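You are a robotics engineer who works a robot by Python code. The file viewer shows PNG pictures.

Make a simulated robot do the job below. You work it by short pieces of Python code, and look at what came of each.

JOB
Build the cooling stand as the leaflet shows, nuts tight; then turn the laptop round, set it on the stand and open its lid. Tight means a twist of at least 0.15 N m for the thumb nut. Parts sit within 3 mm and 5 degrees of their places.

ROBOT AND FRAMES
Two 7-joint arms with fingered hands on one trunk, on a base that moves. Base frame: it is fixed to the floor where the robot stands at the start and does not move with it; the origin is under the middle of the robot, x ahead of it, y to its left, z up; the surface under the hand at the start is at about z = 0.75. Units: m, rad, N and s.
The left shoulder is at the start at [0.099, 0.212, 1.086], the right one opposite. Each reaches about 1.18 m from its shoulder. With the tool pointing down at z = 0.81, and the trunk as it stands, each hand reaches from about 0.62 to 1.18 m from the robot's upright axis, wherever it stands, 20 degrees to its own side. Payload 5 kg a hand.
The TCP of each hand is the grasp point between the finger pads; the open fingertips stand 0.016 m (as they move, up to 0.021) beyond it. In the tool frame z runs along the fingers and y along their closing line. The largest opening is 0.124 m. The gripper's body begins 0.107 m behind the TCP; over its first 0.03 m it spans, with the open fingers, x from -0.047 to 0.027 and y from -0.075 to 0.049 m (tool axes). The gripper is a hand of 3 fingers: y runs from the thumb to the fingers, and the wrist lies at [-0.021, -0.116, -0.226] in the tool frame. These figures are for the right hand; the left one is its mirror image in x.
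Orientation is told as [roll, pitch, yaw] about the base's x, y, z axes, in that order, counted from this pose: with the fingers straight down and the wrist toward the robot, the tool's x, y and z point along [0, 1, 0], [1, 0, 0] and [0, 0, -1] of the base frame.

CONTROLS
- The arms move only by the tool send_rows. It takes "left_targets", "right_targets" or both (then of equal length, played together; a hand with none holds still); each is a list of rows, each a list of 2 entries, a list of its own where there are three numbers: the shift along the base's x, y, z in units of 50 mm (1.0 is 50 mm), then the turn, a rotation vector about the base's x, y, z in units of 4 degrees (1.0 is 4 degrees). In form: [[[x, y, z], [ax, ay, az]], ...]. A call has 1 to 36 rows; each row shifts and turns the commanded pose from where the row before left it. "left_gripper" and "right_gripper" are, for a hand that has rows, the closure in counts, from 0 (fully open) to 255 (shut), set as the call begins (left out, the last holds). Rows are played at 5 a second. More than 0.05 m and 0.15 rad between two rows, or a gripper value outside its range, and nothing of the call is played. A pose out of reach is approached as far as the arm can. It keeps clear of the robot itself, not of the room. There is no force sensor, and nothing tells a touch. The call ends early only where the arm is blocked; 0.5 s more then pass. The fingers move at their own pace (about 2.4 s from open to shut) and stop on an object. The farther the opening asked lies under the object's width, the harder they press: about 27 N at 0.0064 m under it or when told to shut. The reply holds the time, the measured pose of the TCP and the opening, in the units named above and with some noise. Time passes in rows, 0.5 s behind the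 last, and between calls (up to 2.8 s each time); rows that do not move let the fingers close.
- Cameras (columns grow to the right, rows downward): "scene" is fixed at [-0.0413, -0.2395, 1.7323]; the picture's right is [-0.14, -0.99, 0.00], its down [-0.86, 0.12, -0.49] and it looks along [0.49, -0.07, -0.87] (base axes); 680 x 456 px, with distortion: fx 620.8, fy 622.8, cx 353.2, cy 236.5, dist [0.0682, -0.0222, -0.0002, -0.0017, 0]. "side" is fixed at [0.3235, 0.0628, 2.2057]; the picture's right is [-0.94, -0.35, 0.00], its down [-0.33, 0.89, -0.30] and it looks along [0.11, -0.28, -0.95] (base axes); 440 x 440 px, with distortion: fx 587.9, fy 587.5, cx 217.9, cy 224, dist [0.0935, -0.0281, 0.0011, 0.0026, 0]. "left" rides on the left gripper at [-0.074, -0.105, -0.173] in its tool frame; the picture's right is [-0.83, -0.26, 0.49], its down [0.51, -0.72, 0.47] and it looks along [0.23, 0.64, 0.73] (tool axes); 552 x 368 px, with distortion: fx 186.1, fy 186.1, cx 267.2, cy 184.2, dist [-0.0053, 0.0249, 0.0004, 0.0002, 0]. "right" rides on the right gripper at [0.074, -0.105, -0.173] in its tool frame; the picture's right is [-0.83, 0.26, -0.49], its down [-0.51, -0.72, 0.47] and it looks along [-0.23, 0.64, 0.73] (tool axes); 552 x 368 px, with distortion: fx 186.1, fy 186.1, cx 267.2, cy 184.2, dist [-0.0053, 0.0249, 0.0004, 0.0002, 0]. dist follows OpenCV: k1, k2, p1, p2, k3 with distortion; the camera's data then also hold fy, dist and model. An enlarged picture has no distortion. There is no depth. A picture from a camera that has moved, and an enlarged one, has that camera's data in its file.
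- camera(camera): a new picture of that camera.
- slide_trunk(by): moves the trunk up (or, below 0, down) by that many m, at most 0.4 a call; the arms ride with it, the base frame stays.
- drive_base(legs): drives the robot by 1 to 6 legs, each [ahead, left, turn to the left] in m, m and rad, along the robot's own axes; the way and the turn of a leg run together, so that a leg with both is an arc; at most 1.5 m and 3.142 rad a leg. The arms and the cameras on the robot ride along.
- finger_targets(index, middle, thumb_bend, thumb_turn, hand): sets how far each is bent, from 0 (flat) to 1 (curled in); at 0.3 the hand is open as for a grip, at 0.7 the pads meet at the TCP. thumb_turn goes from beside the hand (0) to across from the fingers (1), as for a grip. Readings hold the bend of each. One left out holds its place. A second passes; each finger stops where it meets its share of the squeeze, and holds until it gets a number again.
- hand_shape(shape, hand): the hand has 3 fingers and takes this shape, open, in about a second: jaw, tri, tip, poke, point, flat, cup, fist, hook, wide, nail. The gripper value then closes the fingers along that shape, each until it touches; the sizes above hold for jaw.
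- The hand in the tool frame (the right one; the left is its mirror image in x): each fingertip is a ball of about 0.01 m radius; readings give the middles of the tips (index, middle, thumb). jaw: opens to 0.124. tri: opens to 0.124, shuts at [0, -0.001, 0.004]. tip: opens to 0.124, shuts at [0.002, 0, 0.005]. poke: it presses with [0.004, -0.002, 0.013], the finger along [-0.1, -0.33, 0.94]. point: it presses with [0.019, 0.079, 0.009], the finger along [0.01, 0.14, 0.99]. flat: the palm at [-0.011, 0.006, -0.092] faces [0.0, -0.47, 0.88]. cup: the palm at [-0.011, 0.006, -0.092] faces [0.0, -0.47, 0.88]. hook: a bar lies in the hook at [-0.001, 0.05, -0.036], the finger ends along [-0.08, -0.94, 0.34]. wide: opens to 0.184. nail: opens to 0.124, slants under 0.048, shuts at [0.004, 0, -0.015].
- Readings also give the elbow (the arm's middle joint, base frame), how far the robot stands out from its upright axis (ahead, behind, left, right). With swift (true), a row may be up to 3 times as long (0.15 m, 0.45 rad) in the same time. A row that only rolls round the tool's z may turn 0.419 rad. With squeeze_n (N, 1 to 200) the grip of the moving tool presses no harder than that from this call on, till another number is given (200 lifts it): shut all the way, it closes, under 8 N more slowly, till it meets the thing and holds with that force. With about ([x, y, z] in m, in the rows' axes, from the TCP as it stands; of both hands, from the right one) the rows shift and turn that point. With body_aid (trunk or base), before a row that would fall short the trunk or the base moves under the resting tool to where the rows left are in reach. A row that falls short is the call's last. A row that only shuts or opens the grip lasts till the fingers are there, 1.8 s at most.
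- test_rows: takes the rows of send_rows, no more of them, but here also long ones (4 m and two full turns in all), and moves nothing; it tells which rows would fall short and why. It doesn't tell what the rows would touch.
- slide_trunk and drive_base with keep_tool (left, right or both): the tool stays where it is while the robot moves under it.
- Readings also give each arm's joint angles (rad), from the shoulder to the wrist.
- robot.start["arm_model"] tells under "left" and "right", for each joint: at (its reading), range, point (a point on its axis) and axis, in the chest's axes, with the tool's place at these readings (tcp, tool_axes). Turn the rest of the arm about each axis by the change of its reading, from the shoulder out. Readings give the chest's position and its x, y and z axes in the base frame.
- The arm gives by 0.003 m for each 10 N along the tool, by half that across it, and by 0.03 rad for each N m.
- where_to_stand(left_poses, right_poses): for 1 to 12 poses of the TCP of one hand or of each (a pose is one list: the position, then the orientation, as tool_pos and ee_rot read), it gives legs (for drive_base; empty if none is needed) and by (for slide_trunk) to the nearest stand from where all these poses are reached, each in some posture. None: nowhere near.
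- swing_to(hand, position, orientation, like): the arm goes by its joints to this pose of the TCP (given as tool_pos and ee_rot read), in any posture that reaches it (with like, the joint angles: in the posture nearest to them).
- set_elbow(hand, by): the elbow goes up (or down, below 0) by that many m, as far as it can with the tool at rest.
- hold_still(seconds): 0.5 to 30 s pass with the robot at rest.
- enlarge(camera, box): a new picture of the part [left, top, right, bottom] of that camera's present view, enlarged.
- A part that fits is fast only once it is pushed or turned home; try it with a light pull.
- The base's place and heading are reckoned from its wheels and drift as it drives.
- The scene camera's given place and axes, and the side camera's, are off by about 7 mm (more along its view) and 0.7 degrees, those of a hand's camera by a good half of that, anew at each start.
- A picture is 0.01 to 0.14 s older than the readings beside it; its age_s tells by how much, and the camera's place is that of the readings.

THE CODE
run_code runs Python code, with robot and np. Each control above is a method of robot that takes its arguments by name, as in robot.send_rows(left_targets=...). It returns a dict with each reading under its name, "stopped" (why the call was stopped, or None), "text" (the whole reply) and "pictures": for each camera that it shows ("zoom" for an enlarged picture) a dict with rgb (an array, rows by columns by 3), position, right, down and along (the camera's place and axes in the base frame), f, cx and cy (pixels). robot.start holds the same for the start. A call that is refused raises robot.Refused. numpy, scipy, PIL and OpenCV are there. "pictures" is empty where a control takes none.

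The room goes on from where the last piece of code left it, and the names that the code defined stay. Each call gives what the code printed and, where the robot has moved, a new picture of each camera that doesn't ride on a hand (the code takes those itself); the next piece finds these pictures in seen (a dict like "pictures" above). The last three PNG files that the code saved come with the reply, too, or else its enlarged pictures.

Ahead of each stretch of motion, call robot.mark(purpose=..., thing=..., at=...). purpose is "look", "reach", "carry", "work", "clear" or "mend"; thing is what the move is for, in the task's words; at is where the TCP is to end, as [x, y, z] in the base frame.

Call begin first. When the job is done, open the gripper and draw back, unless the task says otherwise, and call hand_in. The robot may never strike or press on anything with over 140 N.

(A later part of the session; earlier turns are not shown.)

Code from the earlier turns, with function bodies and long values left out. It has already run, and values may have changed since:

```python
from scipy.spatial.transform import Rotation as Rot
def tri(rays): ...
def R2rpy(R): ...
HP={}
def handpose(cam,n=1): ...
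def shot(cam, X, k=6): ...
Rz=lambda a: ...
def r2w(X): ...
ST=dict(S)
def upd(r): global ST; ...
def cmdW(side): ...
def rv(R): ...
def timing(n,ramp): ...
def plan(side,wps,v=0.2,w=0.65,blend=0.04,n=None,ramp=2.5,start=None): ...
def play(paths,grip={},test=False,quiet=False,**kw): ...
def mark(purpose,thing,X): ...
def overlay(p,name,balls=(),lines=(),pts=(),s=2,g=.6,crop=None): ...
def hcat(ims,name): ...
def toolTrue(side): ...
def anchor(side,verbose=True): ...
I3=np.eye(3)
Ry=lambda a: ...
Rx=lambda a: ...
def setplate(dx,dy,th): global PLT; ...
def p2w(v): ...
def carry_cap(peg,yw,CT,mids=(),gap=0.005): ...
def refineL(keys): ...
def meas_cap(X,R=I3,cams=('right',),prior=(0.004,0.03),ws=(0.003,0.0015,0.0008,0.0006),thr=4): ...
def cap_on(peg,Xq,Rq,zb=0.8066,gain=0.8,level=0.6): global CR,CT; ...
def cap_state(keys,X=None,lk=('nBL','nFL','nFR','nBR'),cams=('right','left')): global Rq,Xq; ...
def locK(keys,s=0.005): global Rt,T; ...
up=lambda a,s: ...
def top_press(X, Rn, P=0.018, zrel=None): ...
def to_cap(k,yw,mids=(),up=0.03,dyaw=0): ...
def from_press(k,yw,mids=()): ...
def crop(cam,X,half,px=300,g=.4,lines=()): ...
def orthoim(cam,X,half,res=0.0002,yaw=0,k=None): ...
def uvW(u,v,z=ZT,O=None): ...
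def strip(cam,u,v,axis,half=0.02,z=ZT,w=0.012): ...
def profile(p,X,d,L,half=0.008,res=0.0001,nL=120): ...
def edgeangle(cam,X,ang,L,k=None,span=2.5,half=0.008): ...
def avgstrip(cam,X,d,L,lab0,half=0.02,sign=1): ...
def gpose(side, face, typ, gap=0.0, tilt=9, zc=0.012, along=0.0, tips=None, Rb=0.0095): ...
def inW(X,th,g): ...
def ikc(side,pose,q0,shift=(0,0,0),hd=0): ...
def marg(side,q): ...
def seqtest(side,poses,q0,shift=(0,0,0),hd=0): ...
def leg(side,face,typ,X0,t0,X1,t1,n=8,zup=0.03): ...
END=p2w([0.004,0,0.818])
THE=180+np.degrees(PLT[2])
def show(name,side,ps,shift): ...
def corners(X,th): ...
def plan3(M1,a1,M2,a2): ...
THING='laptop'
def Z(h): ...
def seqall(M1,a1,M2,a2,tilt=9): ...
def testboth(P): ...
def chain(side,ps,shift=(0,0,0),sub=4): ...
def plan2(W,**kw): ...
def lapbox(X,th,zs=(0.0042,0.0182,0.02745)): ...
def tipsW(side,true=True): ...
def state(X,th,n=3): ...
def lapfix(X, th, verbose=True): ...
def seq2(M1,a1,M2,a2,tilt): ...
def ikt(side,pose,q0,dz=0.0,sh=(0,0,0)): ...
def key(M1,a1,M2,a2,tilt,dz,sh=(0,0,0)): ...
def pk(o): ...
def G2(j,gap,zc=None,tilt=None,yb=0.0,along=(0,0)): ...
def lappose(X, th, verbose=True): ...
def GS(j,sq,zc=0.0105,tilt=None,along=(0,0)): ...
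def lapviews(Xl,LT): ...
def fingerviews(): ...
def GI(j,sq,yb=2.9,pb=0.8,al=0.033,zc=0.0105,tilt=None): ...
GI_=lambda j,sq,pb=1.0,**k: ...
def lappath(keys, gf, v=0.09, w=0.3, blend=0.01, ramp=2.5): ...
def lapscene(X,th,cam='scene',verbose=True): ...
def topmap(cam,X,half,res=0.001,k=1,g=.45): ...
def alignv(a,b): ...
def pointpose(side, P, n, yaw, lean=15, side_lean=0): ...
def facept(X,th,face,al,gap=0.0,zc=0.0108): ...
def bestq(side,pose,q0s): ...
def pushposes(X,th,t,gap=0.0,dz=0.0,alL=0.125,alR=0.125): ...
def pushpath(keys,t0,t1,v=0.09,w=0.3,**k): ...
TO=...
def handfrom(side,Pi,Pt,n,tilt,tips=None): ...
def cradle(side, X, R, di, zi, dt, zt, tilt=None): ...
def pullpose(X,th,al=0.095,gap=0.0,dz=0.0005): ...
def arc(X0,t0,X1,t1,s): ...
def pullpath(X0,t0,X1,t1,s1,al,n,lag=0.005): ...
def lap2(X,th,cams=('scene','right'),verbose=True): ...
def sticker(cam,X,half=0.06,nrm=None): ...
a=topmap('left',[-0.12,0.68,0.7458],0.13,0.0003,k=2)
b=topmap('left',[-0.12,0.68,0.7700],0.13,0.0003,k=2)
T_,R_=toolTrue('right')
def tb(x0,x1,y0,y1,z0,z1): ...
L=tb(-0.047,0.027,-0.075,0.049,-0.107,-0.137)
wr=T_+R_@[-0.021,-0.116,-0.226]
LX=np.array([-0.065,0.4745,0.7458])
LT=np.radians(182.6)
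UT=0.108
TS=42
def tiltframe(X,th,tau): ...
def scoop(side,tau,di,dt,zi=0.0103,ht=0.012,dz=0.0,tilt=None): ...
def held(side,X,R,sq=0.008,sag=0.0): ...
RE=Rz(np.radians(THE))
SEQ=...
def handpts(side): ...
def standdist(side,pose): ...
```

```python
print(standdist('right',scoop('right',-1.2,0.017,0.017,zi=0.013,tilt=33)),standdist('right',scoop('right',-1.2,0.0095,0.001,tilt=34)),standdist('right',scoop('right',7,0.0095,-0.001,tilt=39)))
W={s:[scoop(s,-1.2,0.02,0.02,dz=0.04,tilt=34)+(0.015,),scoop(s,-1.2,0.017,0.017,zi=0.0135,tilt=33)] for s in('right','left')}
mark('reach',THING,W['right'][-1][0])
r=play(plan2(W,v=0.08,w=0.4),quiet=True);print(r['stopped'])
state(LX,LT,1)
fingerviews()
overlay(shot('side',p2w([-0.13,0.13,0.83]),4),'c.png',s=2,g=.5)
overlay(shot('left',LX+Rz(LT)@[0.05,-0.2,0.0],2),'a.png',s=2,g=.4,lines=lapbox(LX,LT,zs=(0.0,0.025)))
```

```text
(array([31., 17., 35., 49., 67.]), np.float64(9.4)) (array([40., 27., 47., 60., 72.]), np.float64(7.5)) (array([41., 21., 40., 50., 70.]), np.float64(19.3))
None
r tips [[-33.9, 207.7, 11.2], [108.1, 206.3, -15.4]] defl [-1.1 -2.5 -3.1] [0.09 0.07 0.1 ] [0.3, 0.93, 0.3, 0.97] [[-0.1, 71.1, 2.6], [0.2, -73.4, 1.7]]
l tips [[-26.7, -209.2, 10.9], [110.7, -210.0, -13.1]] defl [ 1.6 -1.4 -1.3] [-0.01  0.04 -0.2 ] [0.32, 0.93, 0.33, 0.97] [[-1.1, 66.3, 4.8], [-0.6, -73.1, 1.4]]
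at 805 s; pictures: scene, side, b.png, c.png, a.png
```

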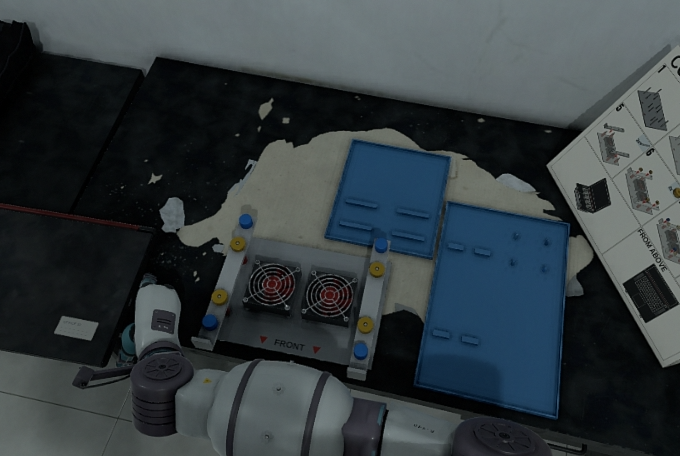

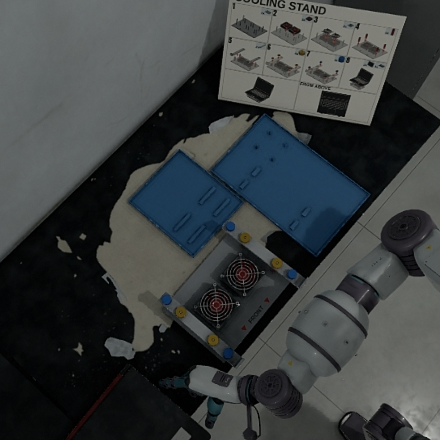

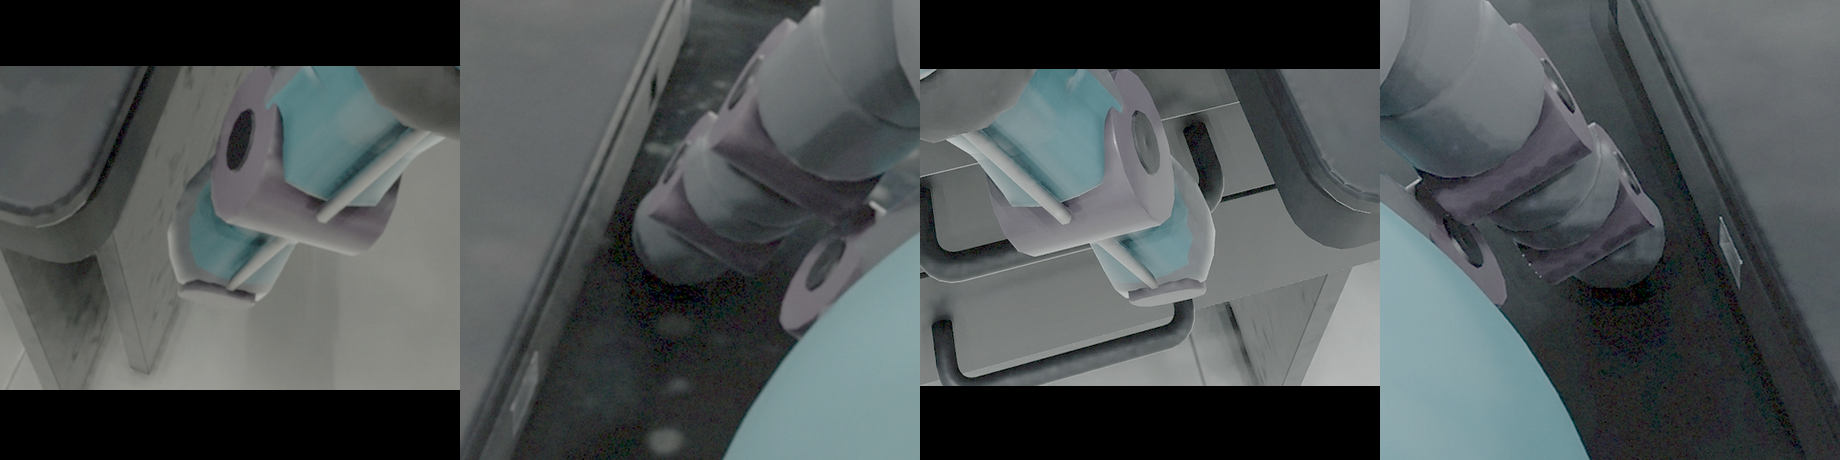

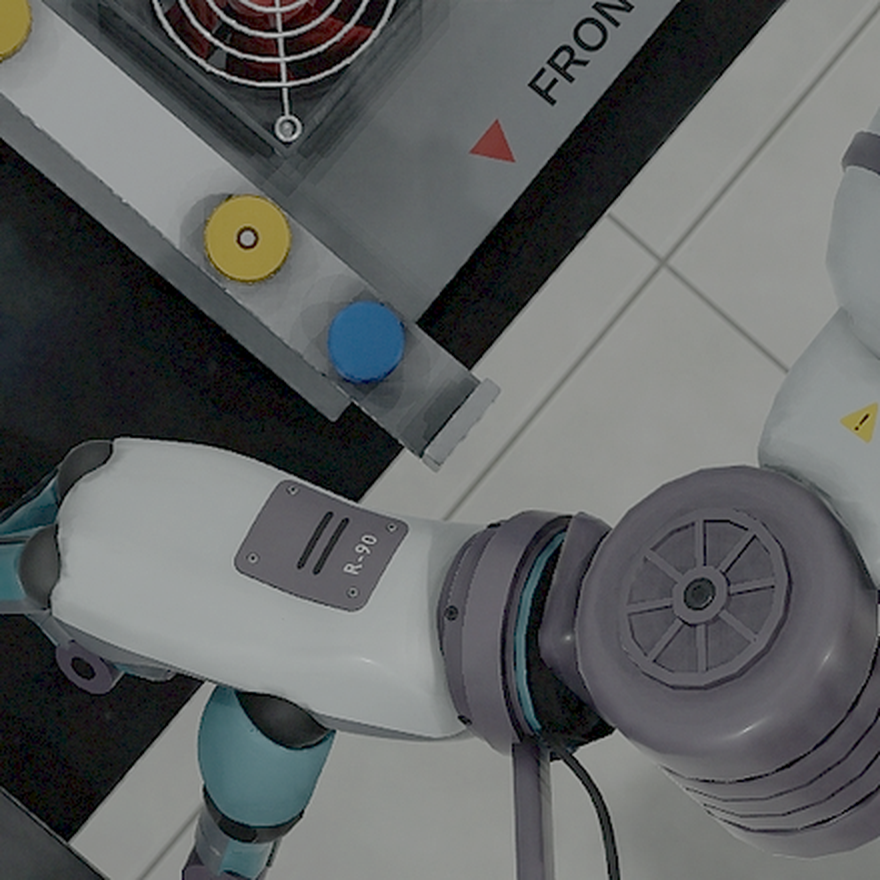

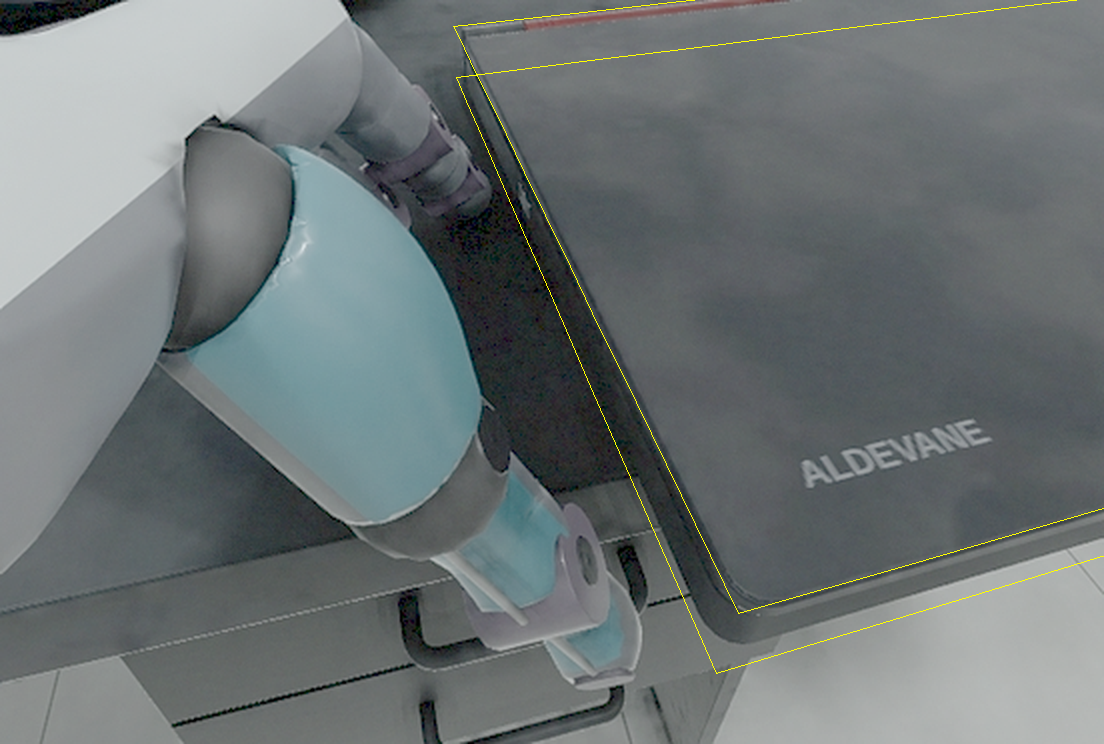

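```python
for s in('right','left'): anchor(s)
UT=0.106;UI=UT-0.142;HT=0.015
def tiltpath(a,b,n):
    # a,b: (tau,di,dt,tilt)
    return {s:[scoop(s,*(np.array(a)+(np.array(b)-a)*t)[:3],ht=HT,tilt=a[3]+(b[3]-a[3])*t,zi=0.0108) for t in timing(n,2.0)[0]] for s in('right','left')}
a=(0,0.0105,-0.002,35);b=(7,0.0105,-0.004,39)
P1=plan2({s:[scoop(s,*a[:3],ht=HT,tilt=a[3],zi=0.0108)] for s in('right','left')},v=0.025,w=0.2)
P2=tiltpath(a,b,6)
PP={s:P1[s]+P2[s] for s in P1}
mark('work',THING,PP['right'][-1][0])
r=play(PP,quiet=True);print(r['stopped'])
def stateR(X,R):
    for s in ('right','left'):
        handpose(s);T_,R_=toolTrue(s);c=cmdW(s);B=tipsW(s)[[0,2]]
        print(s[0],'tips',((B-X)@R*1000).round(1).tolist(),'zW',(B[:,2]*1000-745.8).round(1),'defl',((T_-c[0])@Rz(LT)*1000).round(1),np.degrees(rv(R_@c[1].T)@Rz(LT)).round(2),(np.array(ST[s+'_fingertips'])[[0,2]]*1000).round(1).tolist())
def stk(X,R,cams=('scene','left')):
    Sx=np.array(X)+R@[0.0775,0.1308,0.02745];rays=[]
    for c_ in cams:
        if c_ in('left','right') and c_ not in HP: handpose(c_)
        try: ry,a_,sz=sticker(c_,Sx);rays.append(ry);print(c_,'%.2f'%a_,sz.round(1),end='; ')
        except Exception as e: print(c_,'fail',end='; ')
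    if len(rays)>1:
        S,e=tri(rays);print('sticker',(S*1000).round(1),'off',((S-Sx)@R*1000).round(1),np.round(e,4));return S
def lapboxR(X,R,zs=(0.0042,0.02745)):
    return [np.array(X)+L@R.T for L in lapbox([0,0,0],0,zs)]
def handviews(X,R,name='a.png',k=1.6):
    ims=[]
    for s in('right','left'):
        B_=tipsW(s);ims.append(overlay(shot(s,(B_[0]+B_[2])/2,k),None,lines=lapboxR(X,R),s=1.65,g=.4))
    hcat(ims,name)
Xt,Rt_=tiltframe(LX,LT,np.radians(7));stateR(Xt,Rt_);stk(Xt,Rt_);handviews(Xt,Rt_);fingerviews()
```

```text
anchor right [-91.83 264.86 745.66] [ 33.05 -11.     1.93] shift [ 1.03  2.51 -3.11] [-0.09 -0.07  0.1 ]
anchor left [-113.65  684.56  747.45] [-33.14 -10.97   3.19] shift [-1.67  1.31 -1.32] [ 0.01 -0.04 -0.2 ]
None
r tips [[-34.8, 205.6, 0.5], [108.1, 193.4, -16.8]] zW [9.4 9.7] defl [ 1.1  2.5 -2.7] [0.39 0.75 0.74] [[-0.1, 71.1, 2.6], [-3.2, -73.3, 2.0]]
l tips [[-35.8, -205.7, 1.1], [106.4, -193.9, -14.6]] zW [ 9.9 11.6] defl [ 0.3 -3.6 -1.5] [ 0.12  0.7  -1.02] [[0.0, 71.3, 3.4], [2.0, -72.3, 2.1]]
scene 2.03 [29.8 62.4]; left 11.57 [25.  52.8]; sticker [-130.   342.1  787.2] off [-2.9 -1.5 -8.2] [0.0015 0.0015]
at 809 s; pictures: scene, side, a.png, b.png
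```

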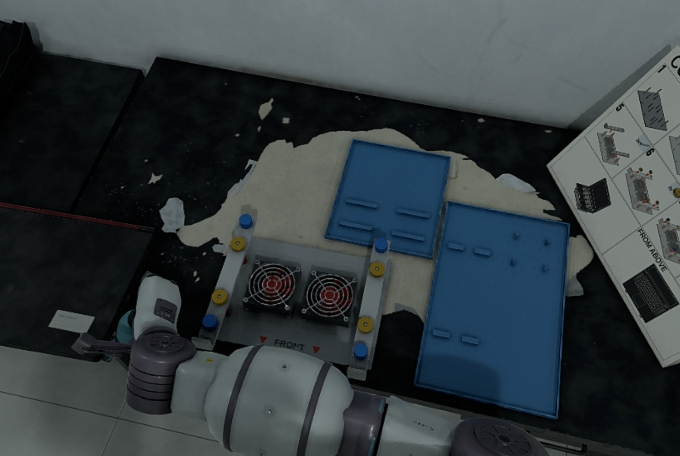

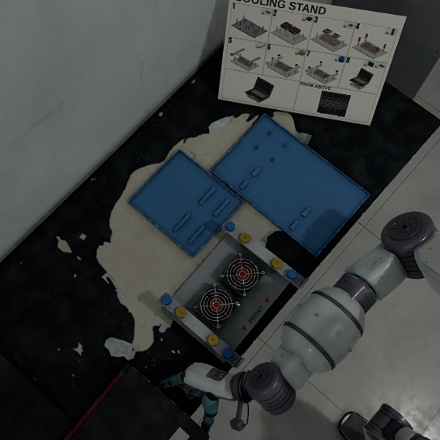

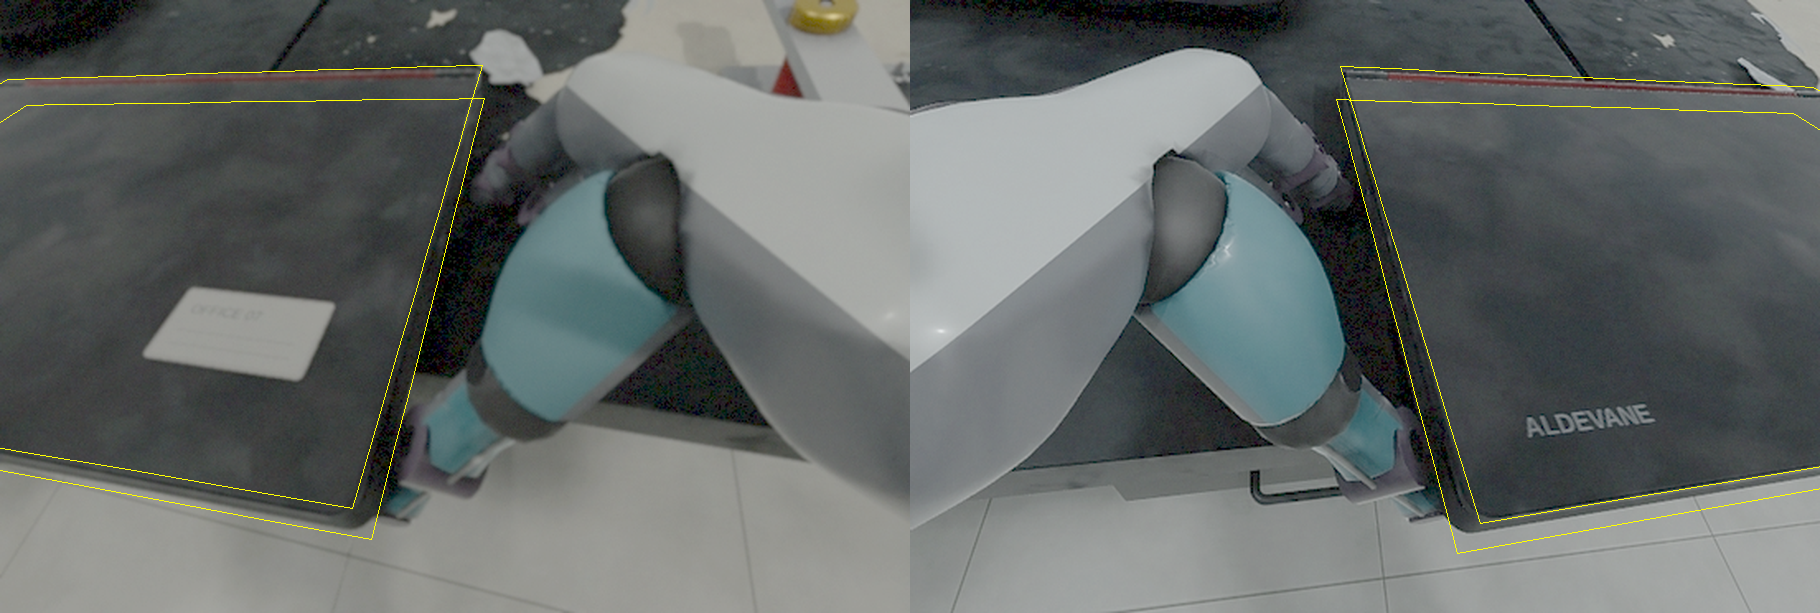

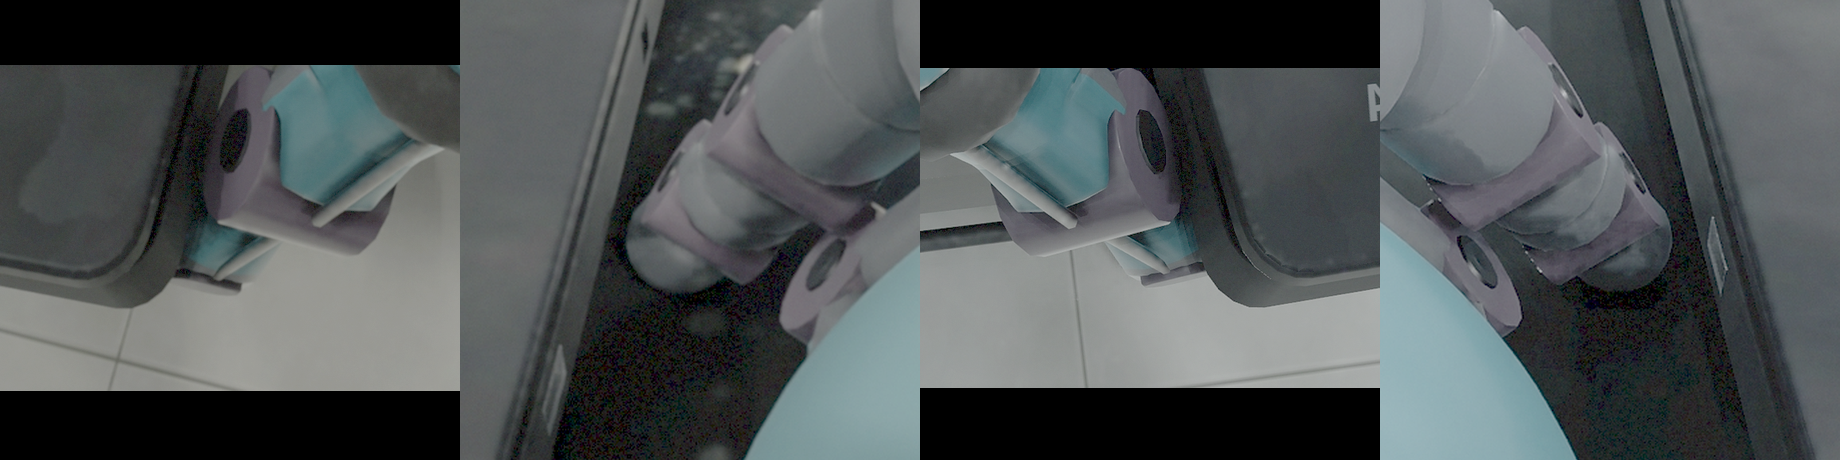

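```python
c1=(12,0.006,-0.004,42);c2=(16,-0.003,-0.004,43)
ts=timing(8,2.0)[0];PP={}
for s in('right','left'):
    PP[s]=[]
    for t in ts:
        v=np.array([np.interp(t,[0,0.55,1],[b[i],c1[i],c2[i]]) for i in range(4)])
        PP[s].append(scoop(s,v[0],v[1],v[2],ht=HT,tilt=v[3],zi=0.0115))
mark('work',THING,PP['right'][-1][0])
r=play(PP,quiet=True);print(r['stopped'])
Xt,Rt_=tiltframe(LX,LT,np.radians(14.3));stateR(Xt,Rt_);stk(Xt,Rt_,cams=('scene','right'));handviews(Xt,Rt_);fingerviews()
```

```text
None
r tips [[-35.1, 193.1, -8.0], [103.5, 193.7, -9.5]] zW [11.6 44.4] defl [ 0.6  3.4 -1.1] [ 0.53  0.91 -0.23] [[0.6, 69.8, 3.5], [-4.5, -68.7, 2.3]]
l tips [[-36.9, -192.8, -8.5], [102.5, -196.9, -11.0]] zW [10.7 42.7] defl [ 1.3 -3.5 -1.4] [ 0.14  1.03 -0.44] [[0.0, 72.3, 3.2], [6.7, -67.1, 1.5]]
scene 2.04 [27.9 62.6]; right 3.02 [28.8 61.8]; sticker [-128.9  339.6  821.2] off [5.3 1.1 0.3] [0.0002 0.0002]
at 814 s; pictures: scene, side, a.png, b.png
```

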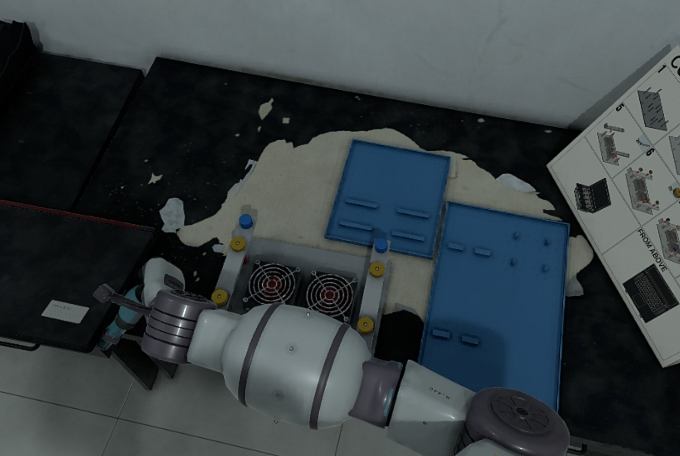

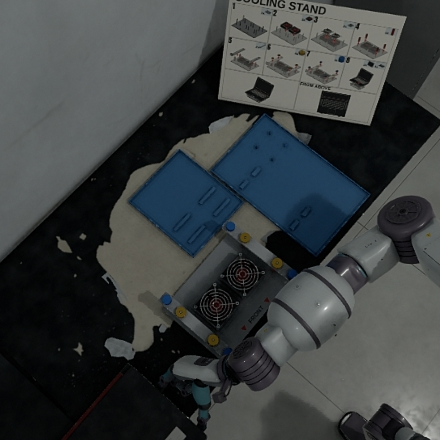

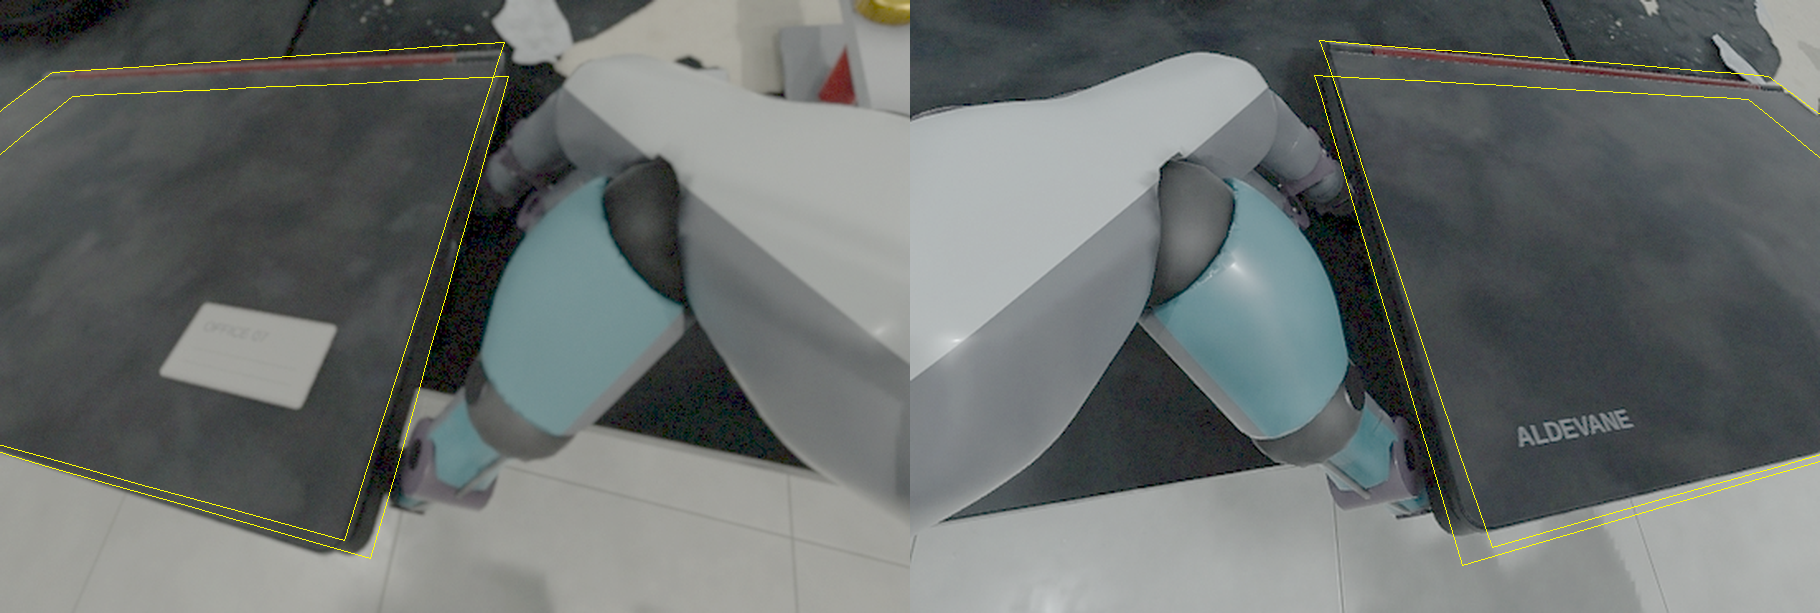

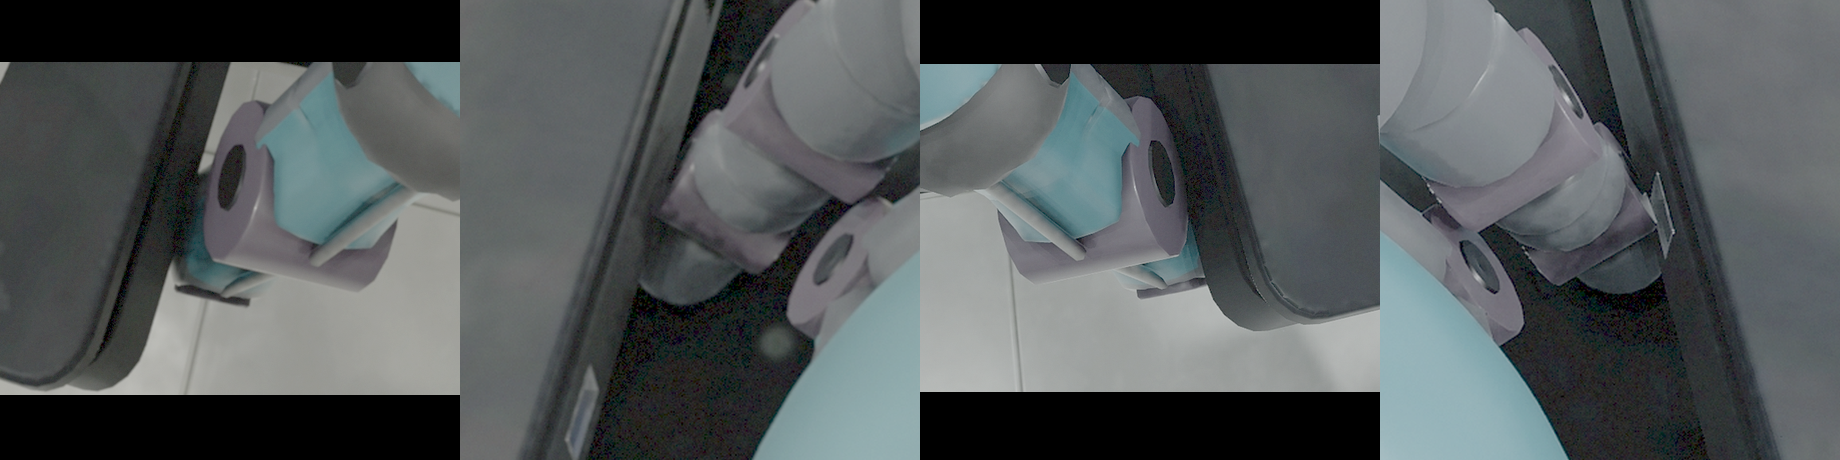

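```python
TS=43
def held(side,X,R,di=-0.0085,dt=-0.0065): return cradle(side,X,R,di,-0.009,dt,-0.0108)
def heldframe():
    # commanded laptop frame that fits the two commanded hand poses
    A_=[];B_=[]
    for s in('right','left'):
        c=cmdW(s);h=held(s,np.zeros(3),I3)
        for t in TO[s][[0,2]]: A_.append(h[0]+h[1]@t);B_.append(c[0]+c[1]@t)
    A_=np.array(A_);B_=np.array(B_);R=Rot.align_vectors(B_-B_.mean(0),A_-A_.mean(0))[0].as_matrix()
    return B_.mean(0)-R@A_.mean(0),R
Xh,Rh=heldframe();print((Xh*1000).round(1),np.degrees(rv(Rz(LT).T@Rh)).round(1))
Pf=np.array([UT,0,-0.0108]);R1=Rz(LT)@Ry(np.radians(-8));X1=Xh+Rh@Pf-R1@Pf-Z(0.002);print((X1*1000).round(1))
W={s:[held(s,Xh+Z(0.0015),Rh)+(0.002,),held(s,X1,R1)] for s in('right','left')}
mark('carry',THING,held('right',END,RE)[0])
r=play(plan2(W,v=0.022,w=0.16),quiet=True);print(r['stopped'],ST['time_s'])
stateR(X1,R1);stk(X1,R1,cams=('scene','right'))
upd(robot.hold_still(seconds=1));stateR(X1,R1);stk(X1,R1,cams=('scene','right'))
handviews(X1,R1);fingerviews()
```

```text
[-61.  474.7 776.3] [  0.  -16.7   0. ]
[-59.1 474.8 790.4]
None 816.3
r tips [[-27.5, 191.1, -18.5], [102.5, 192.5, -17.0]] zW [22.4 42. ] defl [ 1.1  7.6 -6.2] [ 0.54 -1.27 -0.89] [[0.3, 61.7, 5.7], [-1.7, -68.3, 2.5]]
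l tips [[-36.0, -192.8, -14.7], [101.6, -194.8, -16.6]] zW [25.  42.3] defl [ 0.5 -7.3 -4.3] [ 0.23 -0.68  0.68] [[0.6, 69.9, 3.3], [3.9, -67.7, 1.6]]
scene 1.06 [29.  62.4]; right 1.79 [27.9 59.4]; sticker [-130.   339.   823.4] off [ 3.3  1.6 -5.4] [0.0002 0.0002]
r tips [[-38.1, 193.5, -18.1], [101.3, 191.3, -17.9]] zW [21.4 41. ] defl [ 1.8  7.  -7.4] [ 0.41 -1.39 -1.04] [[-0.3, 72.9, 2.5], [-1.1, -66.5, 2.6]]
l tips [[-36.2, -191.2, -14.0], [101.2, -195.0, -18.6]] zW [25.7 40.2] defl [ 0.9 -7.  -4.8] [ 0.24 -0.75  0.79] [[-1.4, 70.4, 3.3], [5.4, -66.9, 2.3]]
scene 0.95 [29.1 62.4]; right 1.58 [27.7 58.9]; sticker [-128.5  341.5  818.9] off [ 1.1 -0.8 -9.7] [0.0001 0.0001]
at 820 s; pictures: scene, side, a.png, b.png
```

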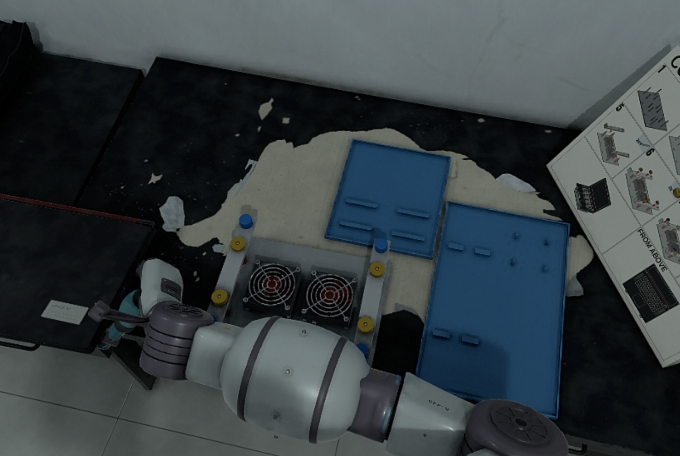

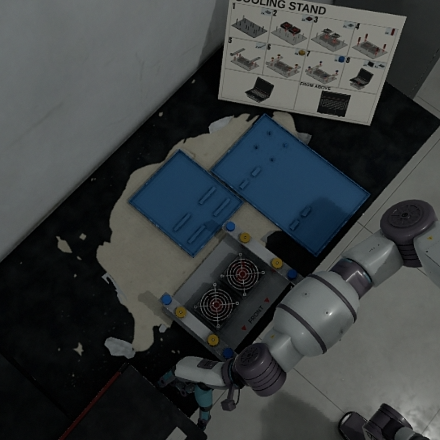

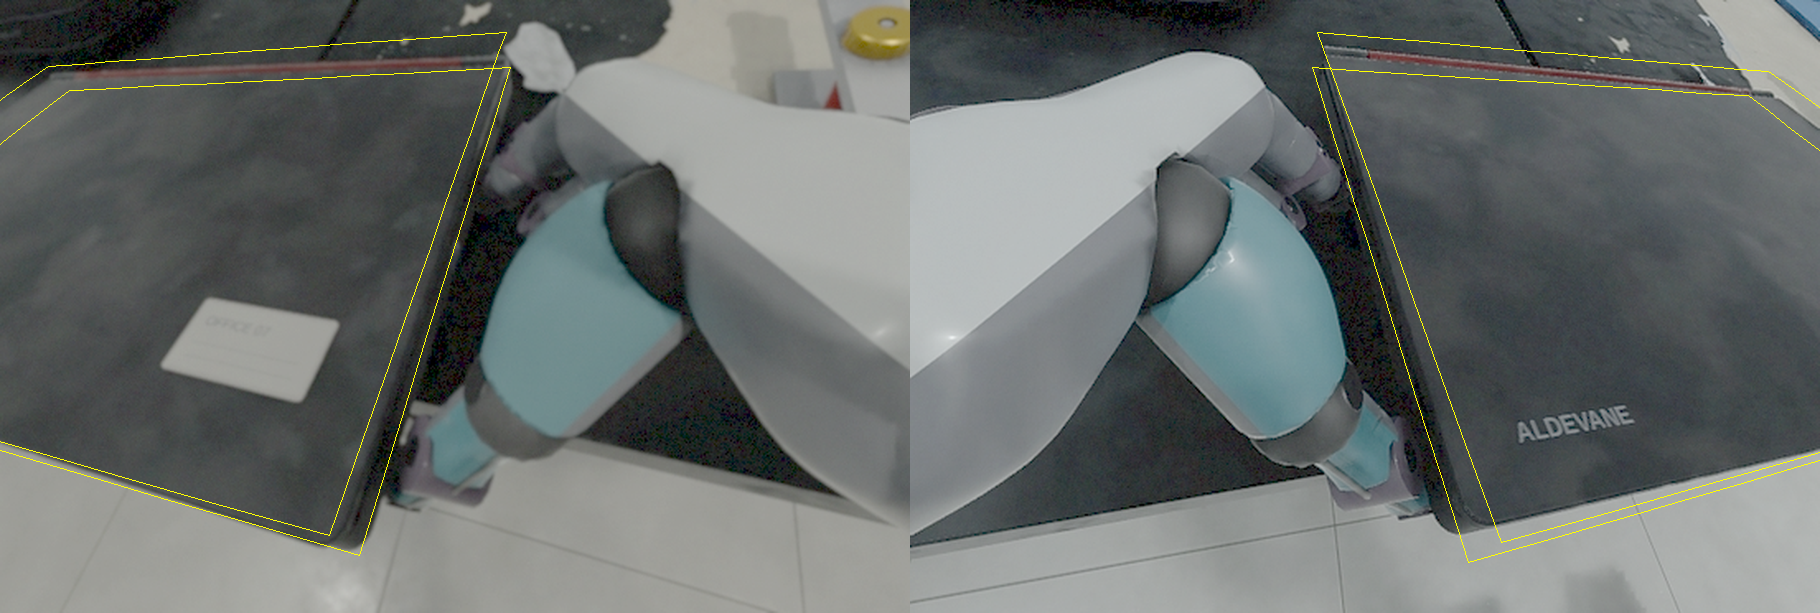

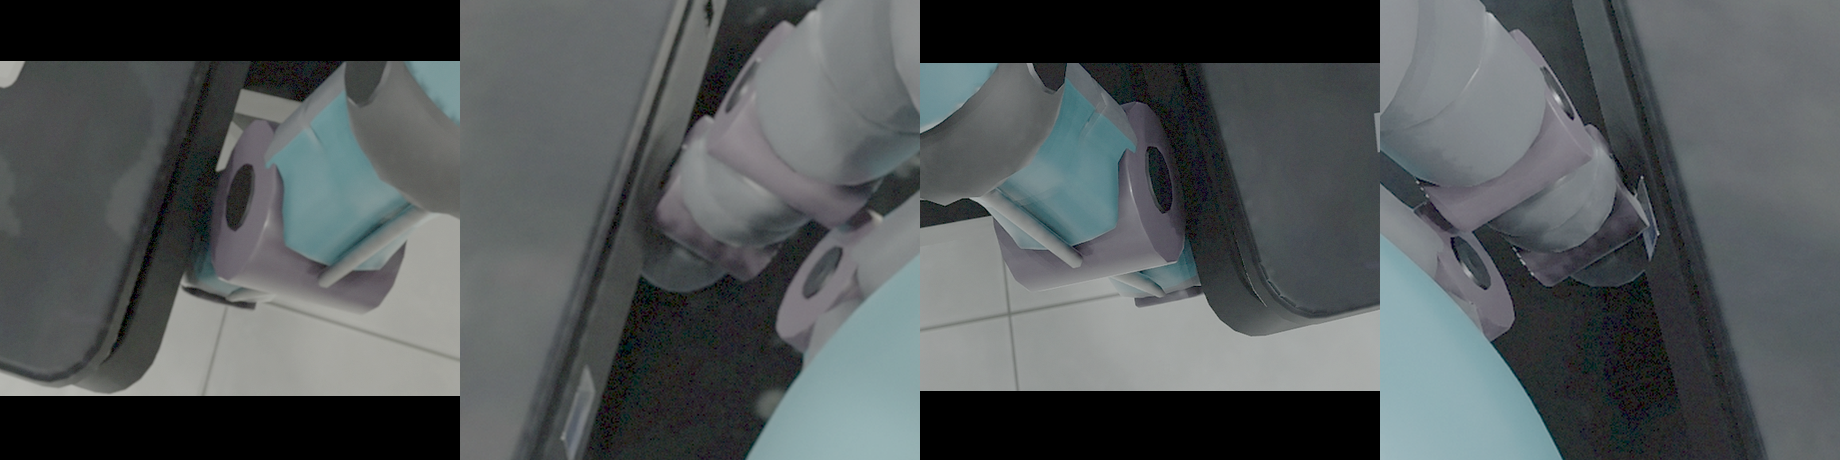

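```python
upd(robot.hold_still(seconds=0.5));stateR(X1,R1);S=stk(X1,R1,cams=('scene','right'))
ok=S[2]>0.815 and all(abs(((tipsW(s)[0]-X1)@R1)[1])<0.1955 for s in('right','left'))
def lappath3(start,keys,gf,**k):
    ps=plan('right',keys,start=start,**k);n=len(ps);out={'right':[],'left':[]}
    for i,(X,R) in enumerate(ps):
        for s in out: out[s].append(gf(s,X,R,(i+1)/n))
    return out,ps[-1]
RL=Rz(LT)@Ry(np.radians(1.2));REc=RE@Ry(np.radians(1.2))
keys=[(np.array([-0.05,0.474,0.85]),RL,0.03),(np.array([0.02,0.36,0.87]),REc,0.06),(np.array([0.022,0.0,0.87]),REc,0.03),(np.array([0.02,0.0,0.846]),REc)]
PP,HF=lappath3((X1,R1),keys,lambda s,X,R,t:held(s,X,R,-0.0085-0.002*min(1,t*6),-0.0065-0.001*min(1,t*6)),v=0.15,w=0.3,ramp=3.5)
print(min(standdist('right',(p_[0]-Z(0.008),p_[1]))[0].min() for p_ in PP['right']),min(standdist('left',(p_[0]-Z(0.008),p_[1]))[0].min() for p_ in PP['left']),ok)
r=play(PP,test=True)
if ok and 'every row is in reach' in r['text']:
    mark('carry',THING,PP['right'][-1][0])
    r=play(PP,quiet=True);print(r['stopped'],ST['time_s'])
    stateR(*HF);S=stk(HF[0]-Z(0.008),RE,cams=('scene','side','right'));handviews(HF[0]-Z(0.008),RE);fingerviews()
```

```text
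r tips [[-36.7, 193.8, -17.0], [101.5, 192.3, -17.6]] zW [22.6 41.3] defl [ 1.5  7.8 -6.2] [ 0.28 -1.07 -1.13] [[-0.3, 71.3, 3.3], [-1.8, -66.9, 2.8]]
l tips [[-39.3, -191.6, -14.1], [99.7, -194.4, -18.1]] zW [25.1 40.6] defl [ 0.  -6.1 -5. ] [ 0.18 -0.85  0.56] [[-0.3, 72.6, 2.2], [5.1, -66.3, 1.9]]
scene 0.86 [29.1 62.3]; right 1.45 [28.  59.4]; sticker [-129.9  340.2  821.6] off [ 2.8  0.5 -7.3] [0.0005 0.0005]
32.0 75.0 True
23 rows: every row is in reach
left fingertips at the last pose, as now bent (base frame): [[0.519, -0.052, 0.841], [0.461, 0.021, 0.873], [0.389, -0.002, 0.832]]
right fingertips at the last pose, as now bent (base frame): [[0.395, -0.399, 0.843], [0.305, -0.421, 0.875], [0.264, -0.355, 0.837]]
None 828.6
r tips [[-30.0, 194.7, -18.9], [99.0, 192.9, -17.1]] zW [81.9 81. ] defl [-1.7 12.6 -6.5] [ 0.15 -1.34 -2.3 ] [[0.9, 62.1, 6.3], [-0.2, -66.9, 3.7]]
l tips [[-38.0, -189.2, -14.9], [101.7, -192.1, -18.0]] zW [86.1 80.1] defl [ 0.8 -5.7 -5.7] [ 0.19 -1.08  0.75] [[-0.7, 73.1, 2.2], [4.3, -66.6, 1.8]]
scene -2.12 [31.1 62.7]; side -2.01 [31.  62.8]; right -2.56 [30.6 61.9]; sticker [ -57.4 -131.4  861.8] off [ 2.9 -1.3 -3.7] [0.0005 0.0006 0.0011]
at 831 s; pictures: scene, side, a.png, b.png
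```

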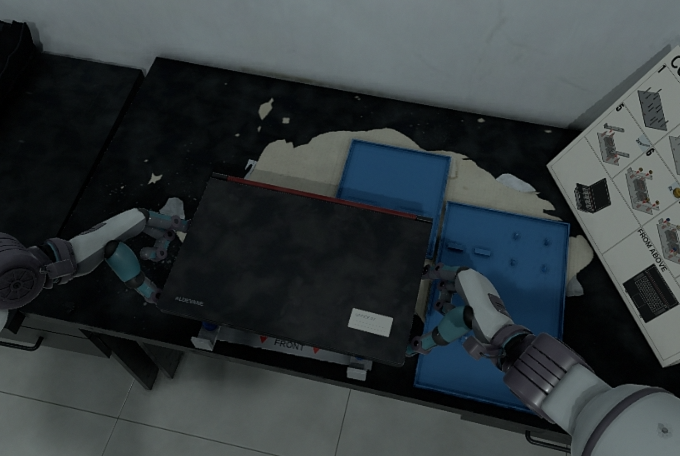

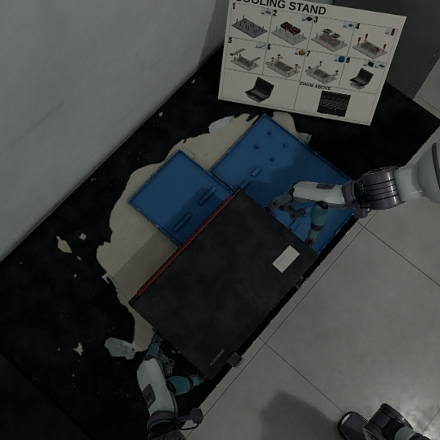

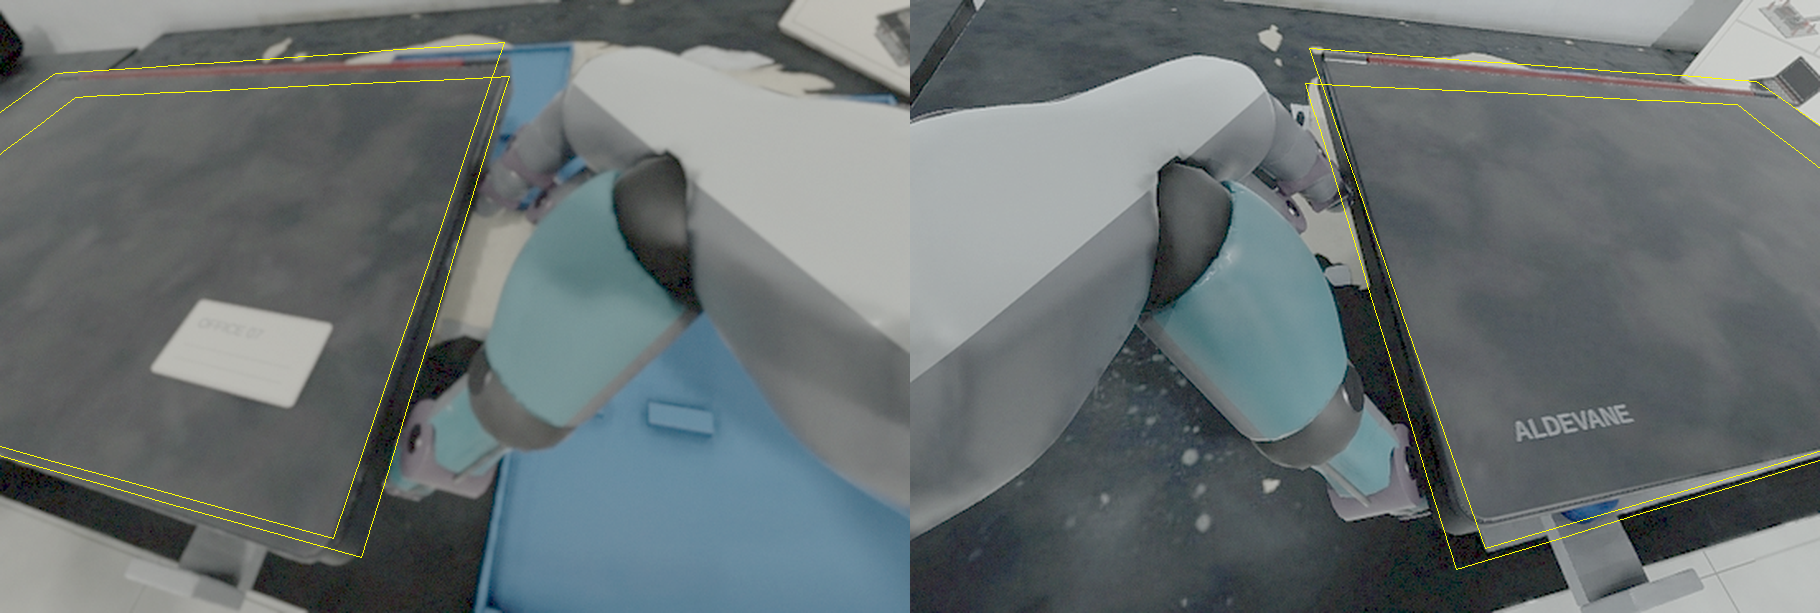

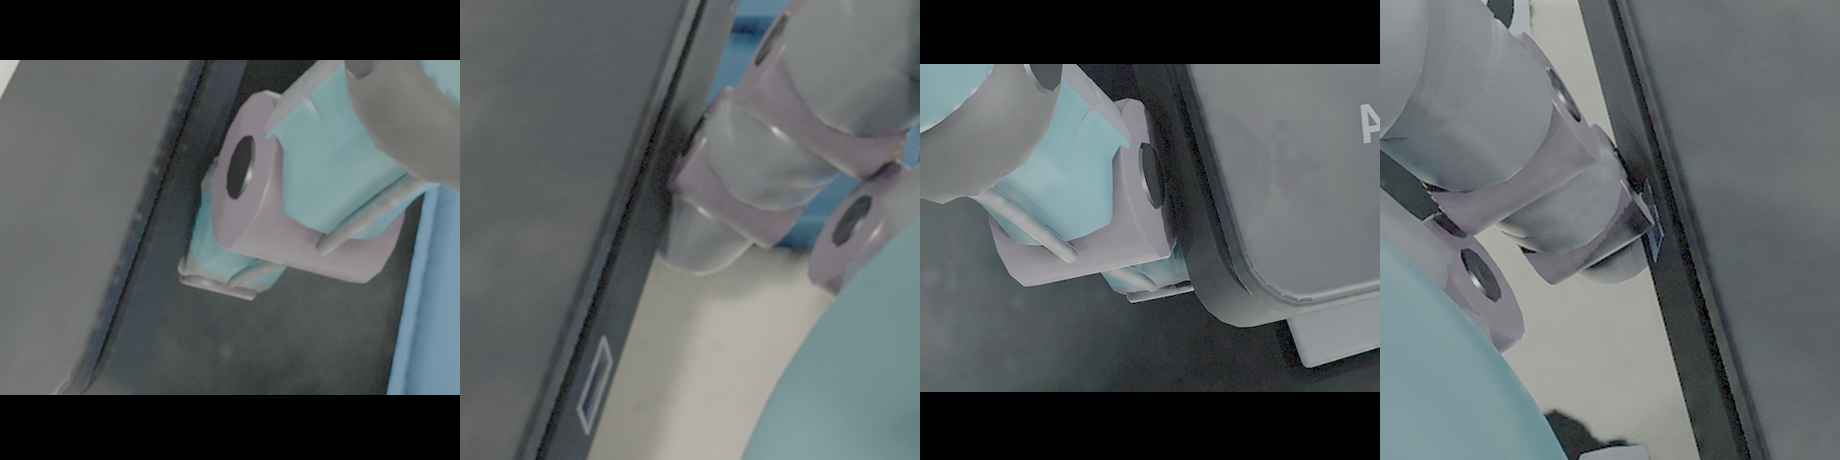

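```python
def lapnow(Sx):
    rays=[];an=[]
    for c_ in('scene','side'):
        ry,a_,sz=sticker(c_,Sx);rays.append(ry);an.append(a_)
    S,e=tri(rays);th=np.radians(180+np.mean(an)+1.51);X=S-Rz(th)@[0.0775,0.1308,0.02745]
    print('t',ST['time_s'],'laptop-target',((X-END)*1000).round(1),'%.2f'%(np.degrees(th)-THE),np.round(an,2),round(e[0]*1000,2));return X,th,S
DI,DT=-0.0105,-0.0075
def moveheld(dX,dth,dR=I3,v=0.03,di=None,dt=None,mid=None):
    global HF
    X,R=HF;keys=([] if mid is None else [(X+mid,Rz(dth)@R@dR,0.002)])+[(X+dX,Rz(dth)@R@dR)]
    PP,HF=lappath3(HF,keys,lambda s,X,R,t:held(s,X,R,DI,DT),v=v,w=0.08,ramp=2)
    return play(PP,quiet=True)
X,th,S=lapnow(S)
mark('carry',THING,held('right',END,RE)[0])
d=END+[0.002,0,0]-X;d[2]=-0.006
r=moveheld(d,np.radians(THE)-th,Ry(np.radians(0.8))@Rx(np.radians(0.5)));print(r['stopped'])
X,th,S=lapnow(S+d);stateR(*HF)
X,th,S=lapnow(S)
handviews(X,Rz(th));fingerviews()
```

```text
t 828.6 laptop-target [14.  -1.1 16.4] -2.02 [-2.3  -2.08] 0.06
None
t 834.5 laptop-target [ 1.3  0.8 11.5] 0.06 [-0.19 -0.03] 0.04
r tips [[-31.4, 195.1, -17.1], [96.9, 193.0, -16.0]] zW [79.9 76.5] defl [-2.8 12.  -5.3] [ 0.25 -1.28 -1.95] [[0.4, 62.9, 4.9], [-0.2, -65.4, 3.6]]
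l tips [[-41.0, -192.2, -15.7], [99.1, -196.0, -18.8]] zW [78.3 70.2] defl [-2.1 -8.8 -6.3] [ 0.14 -1.02  0.44] [[-0.3, 73.0, 2.2], [4.7, -67.1, 1.7]]
t 834.5 laptop-target [ 1.6  1.  11.4] 0.15 [-0.06  0.02] 0.06
at 837 s; pictures: scene, side, a.png, b.png
```

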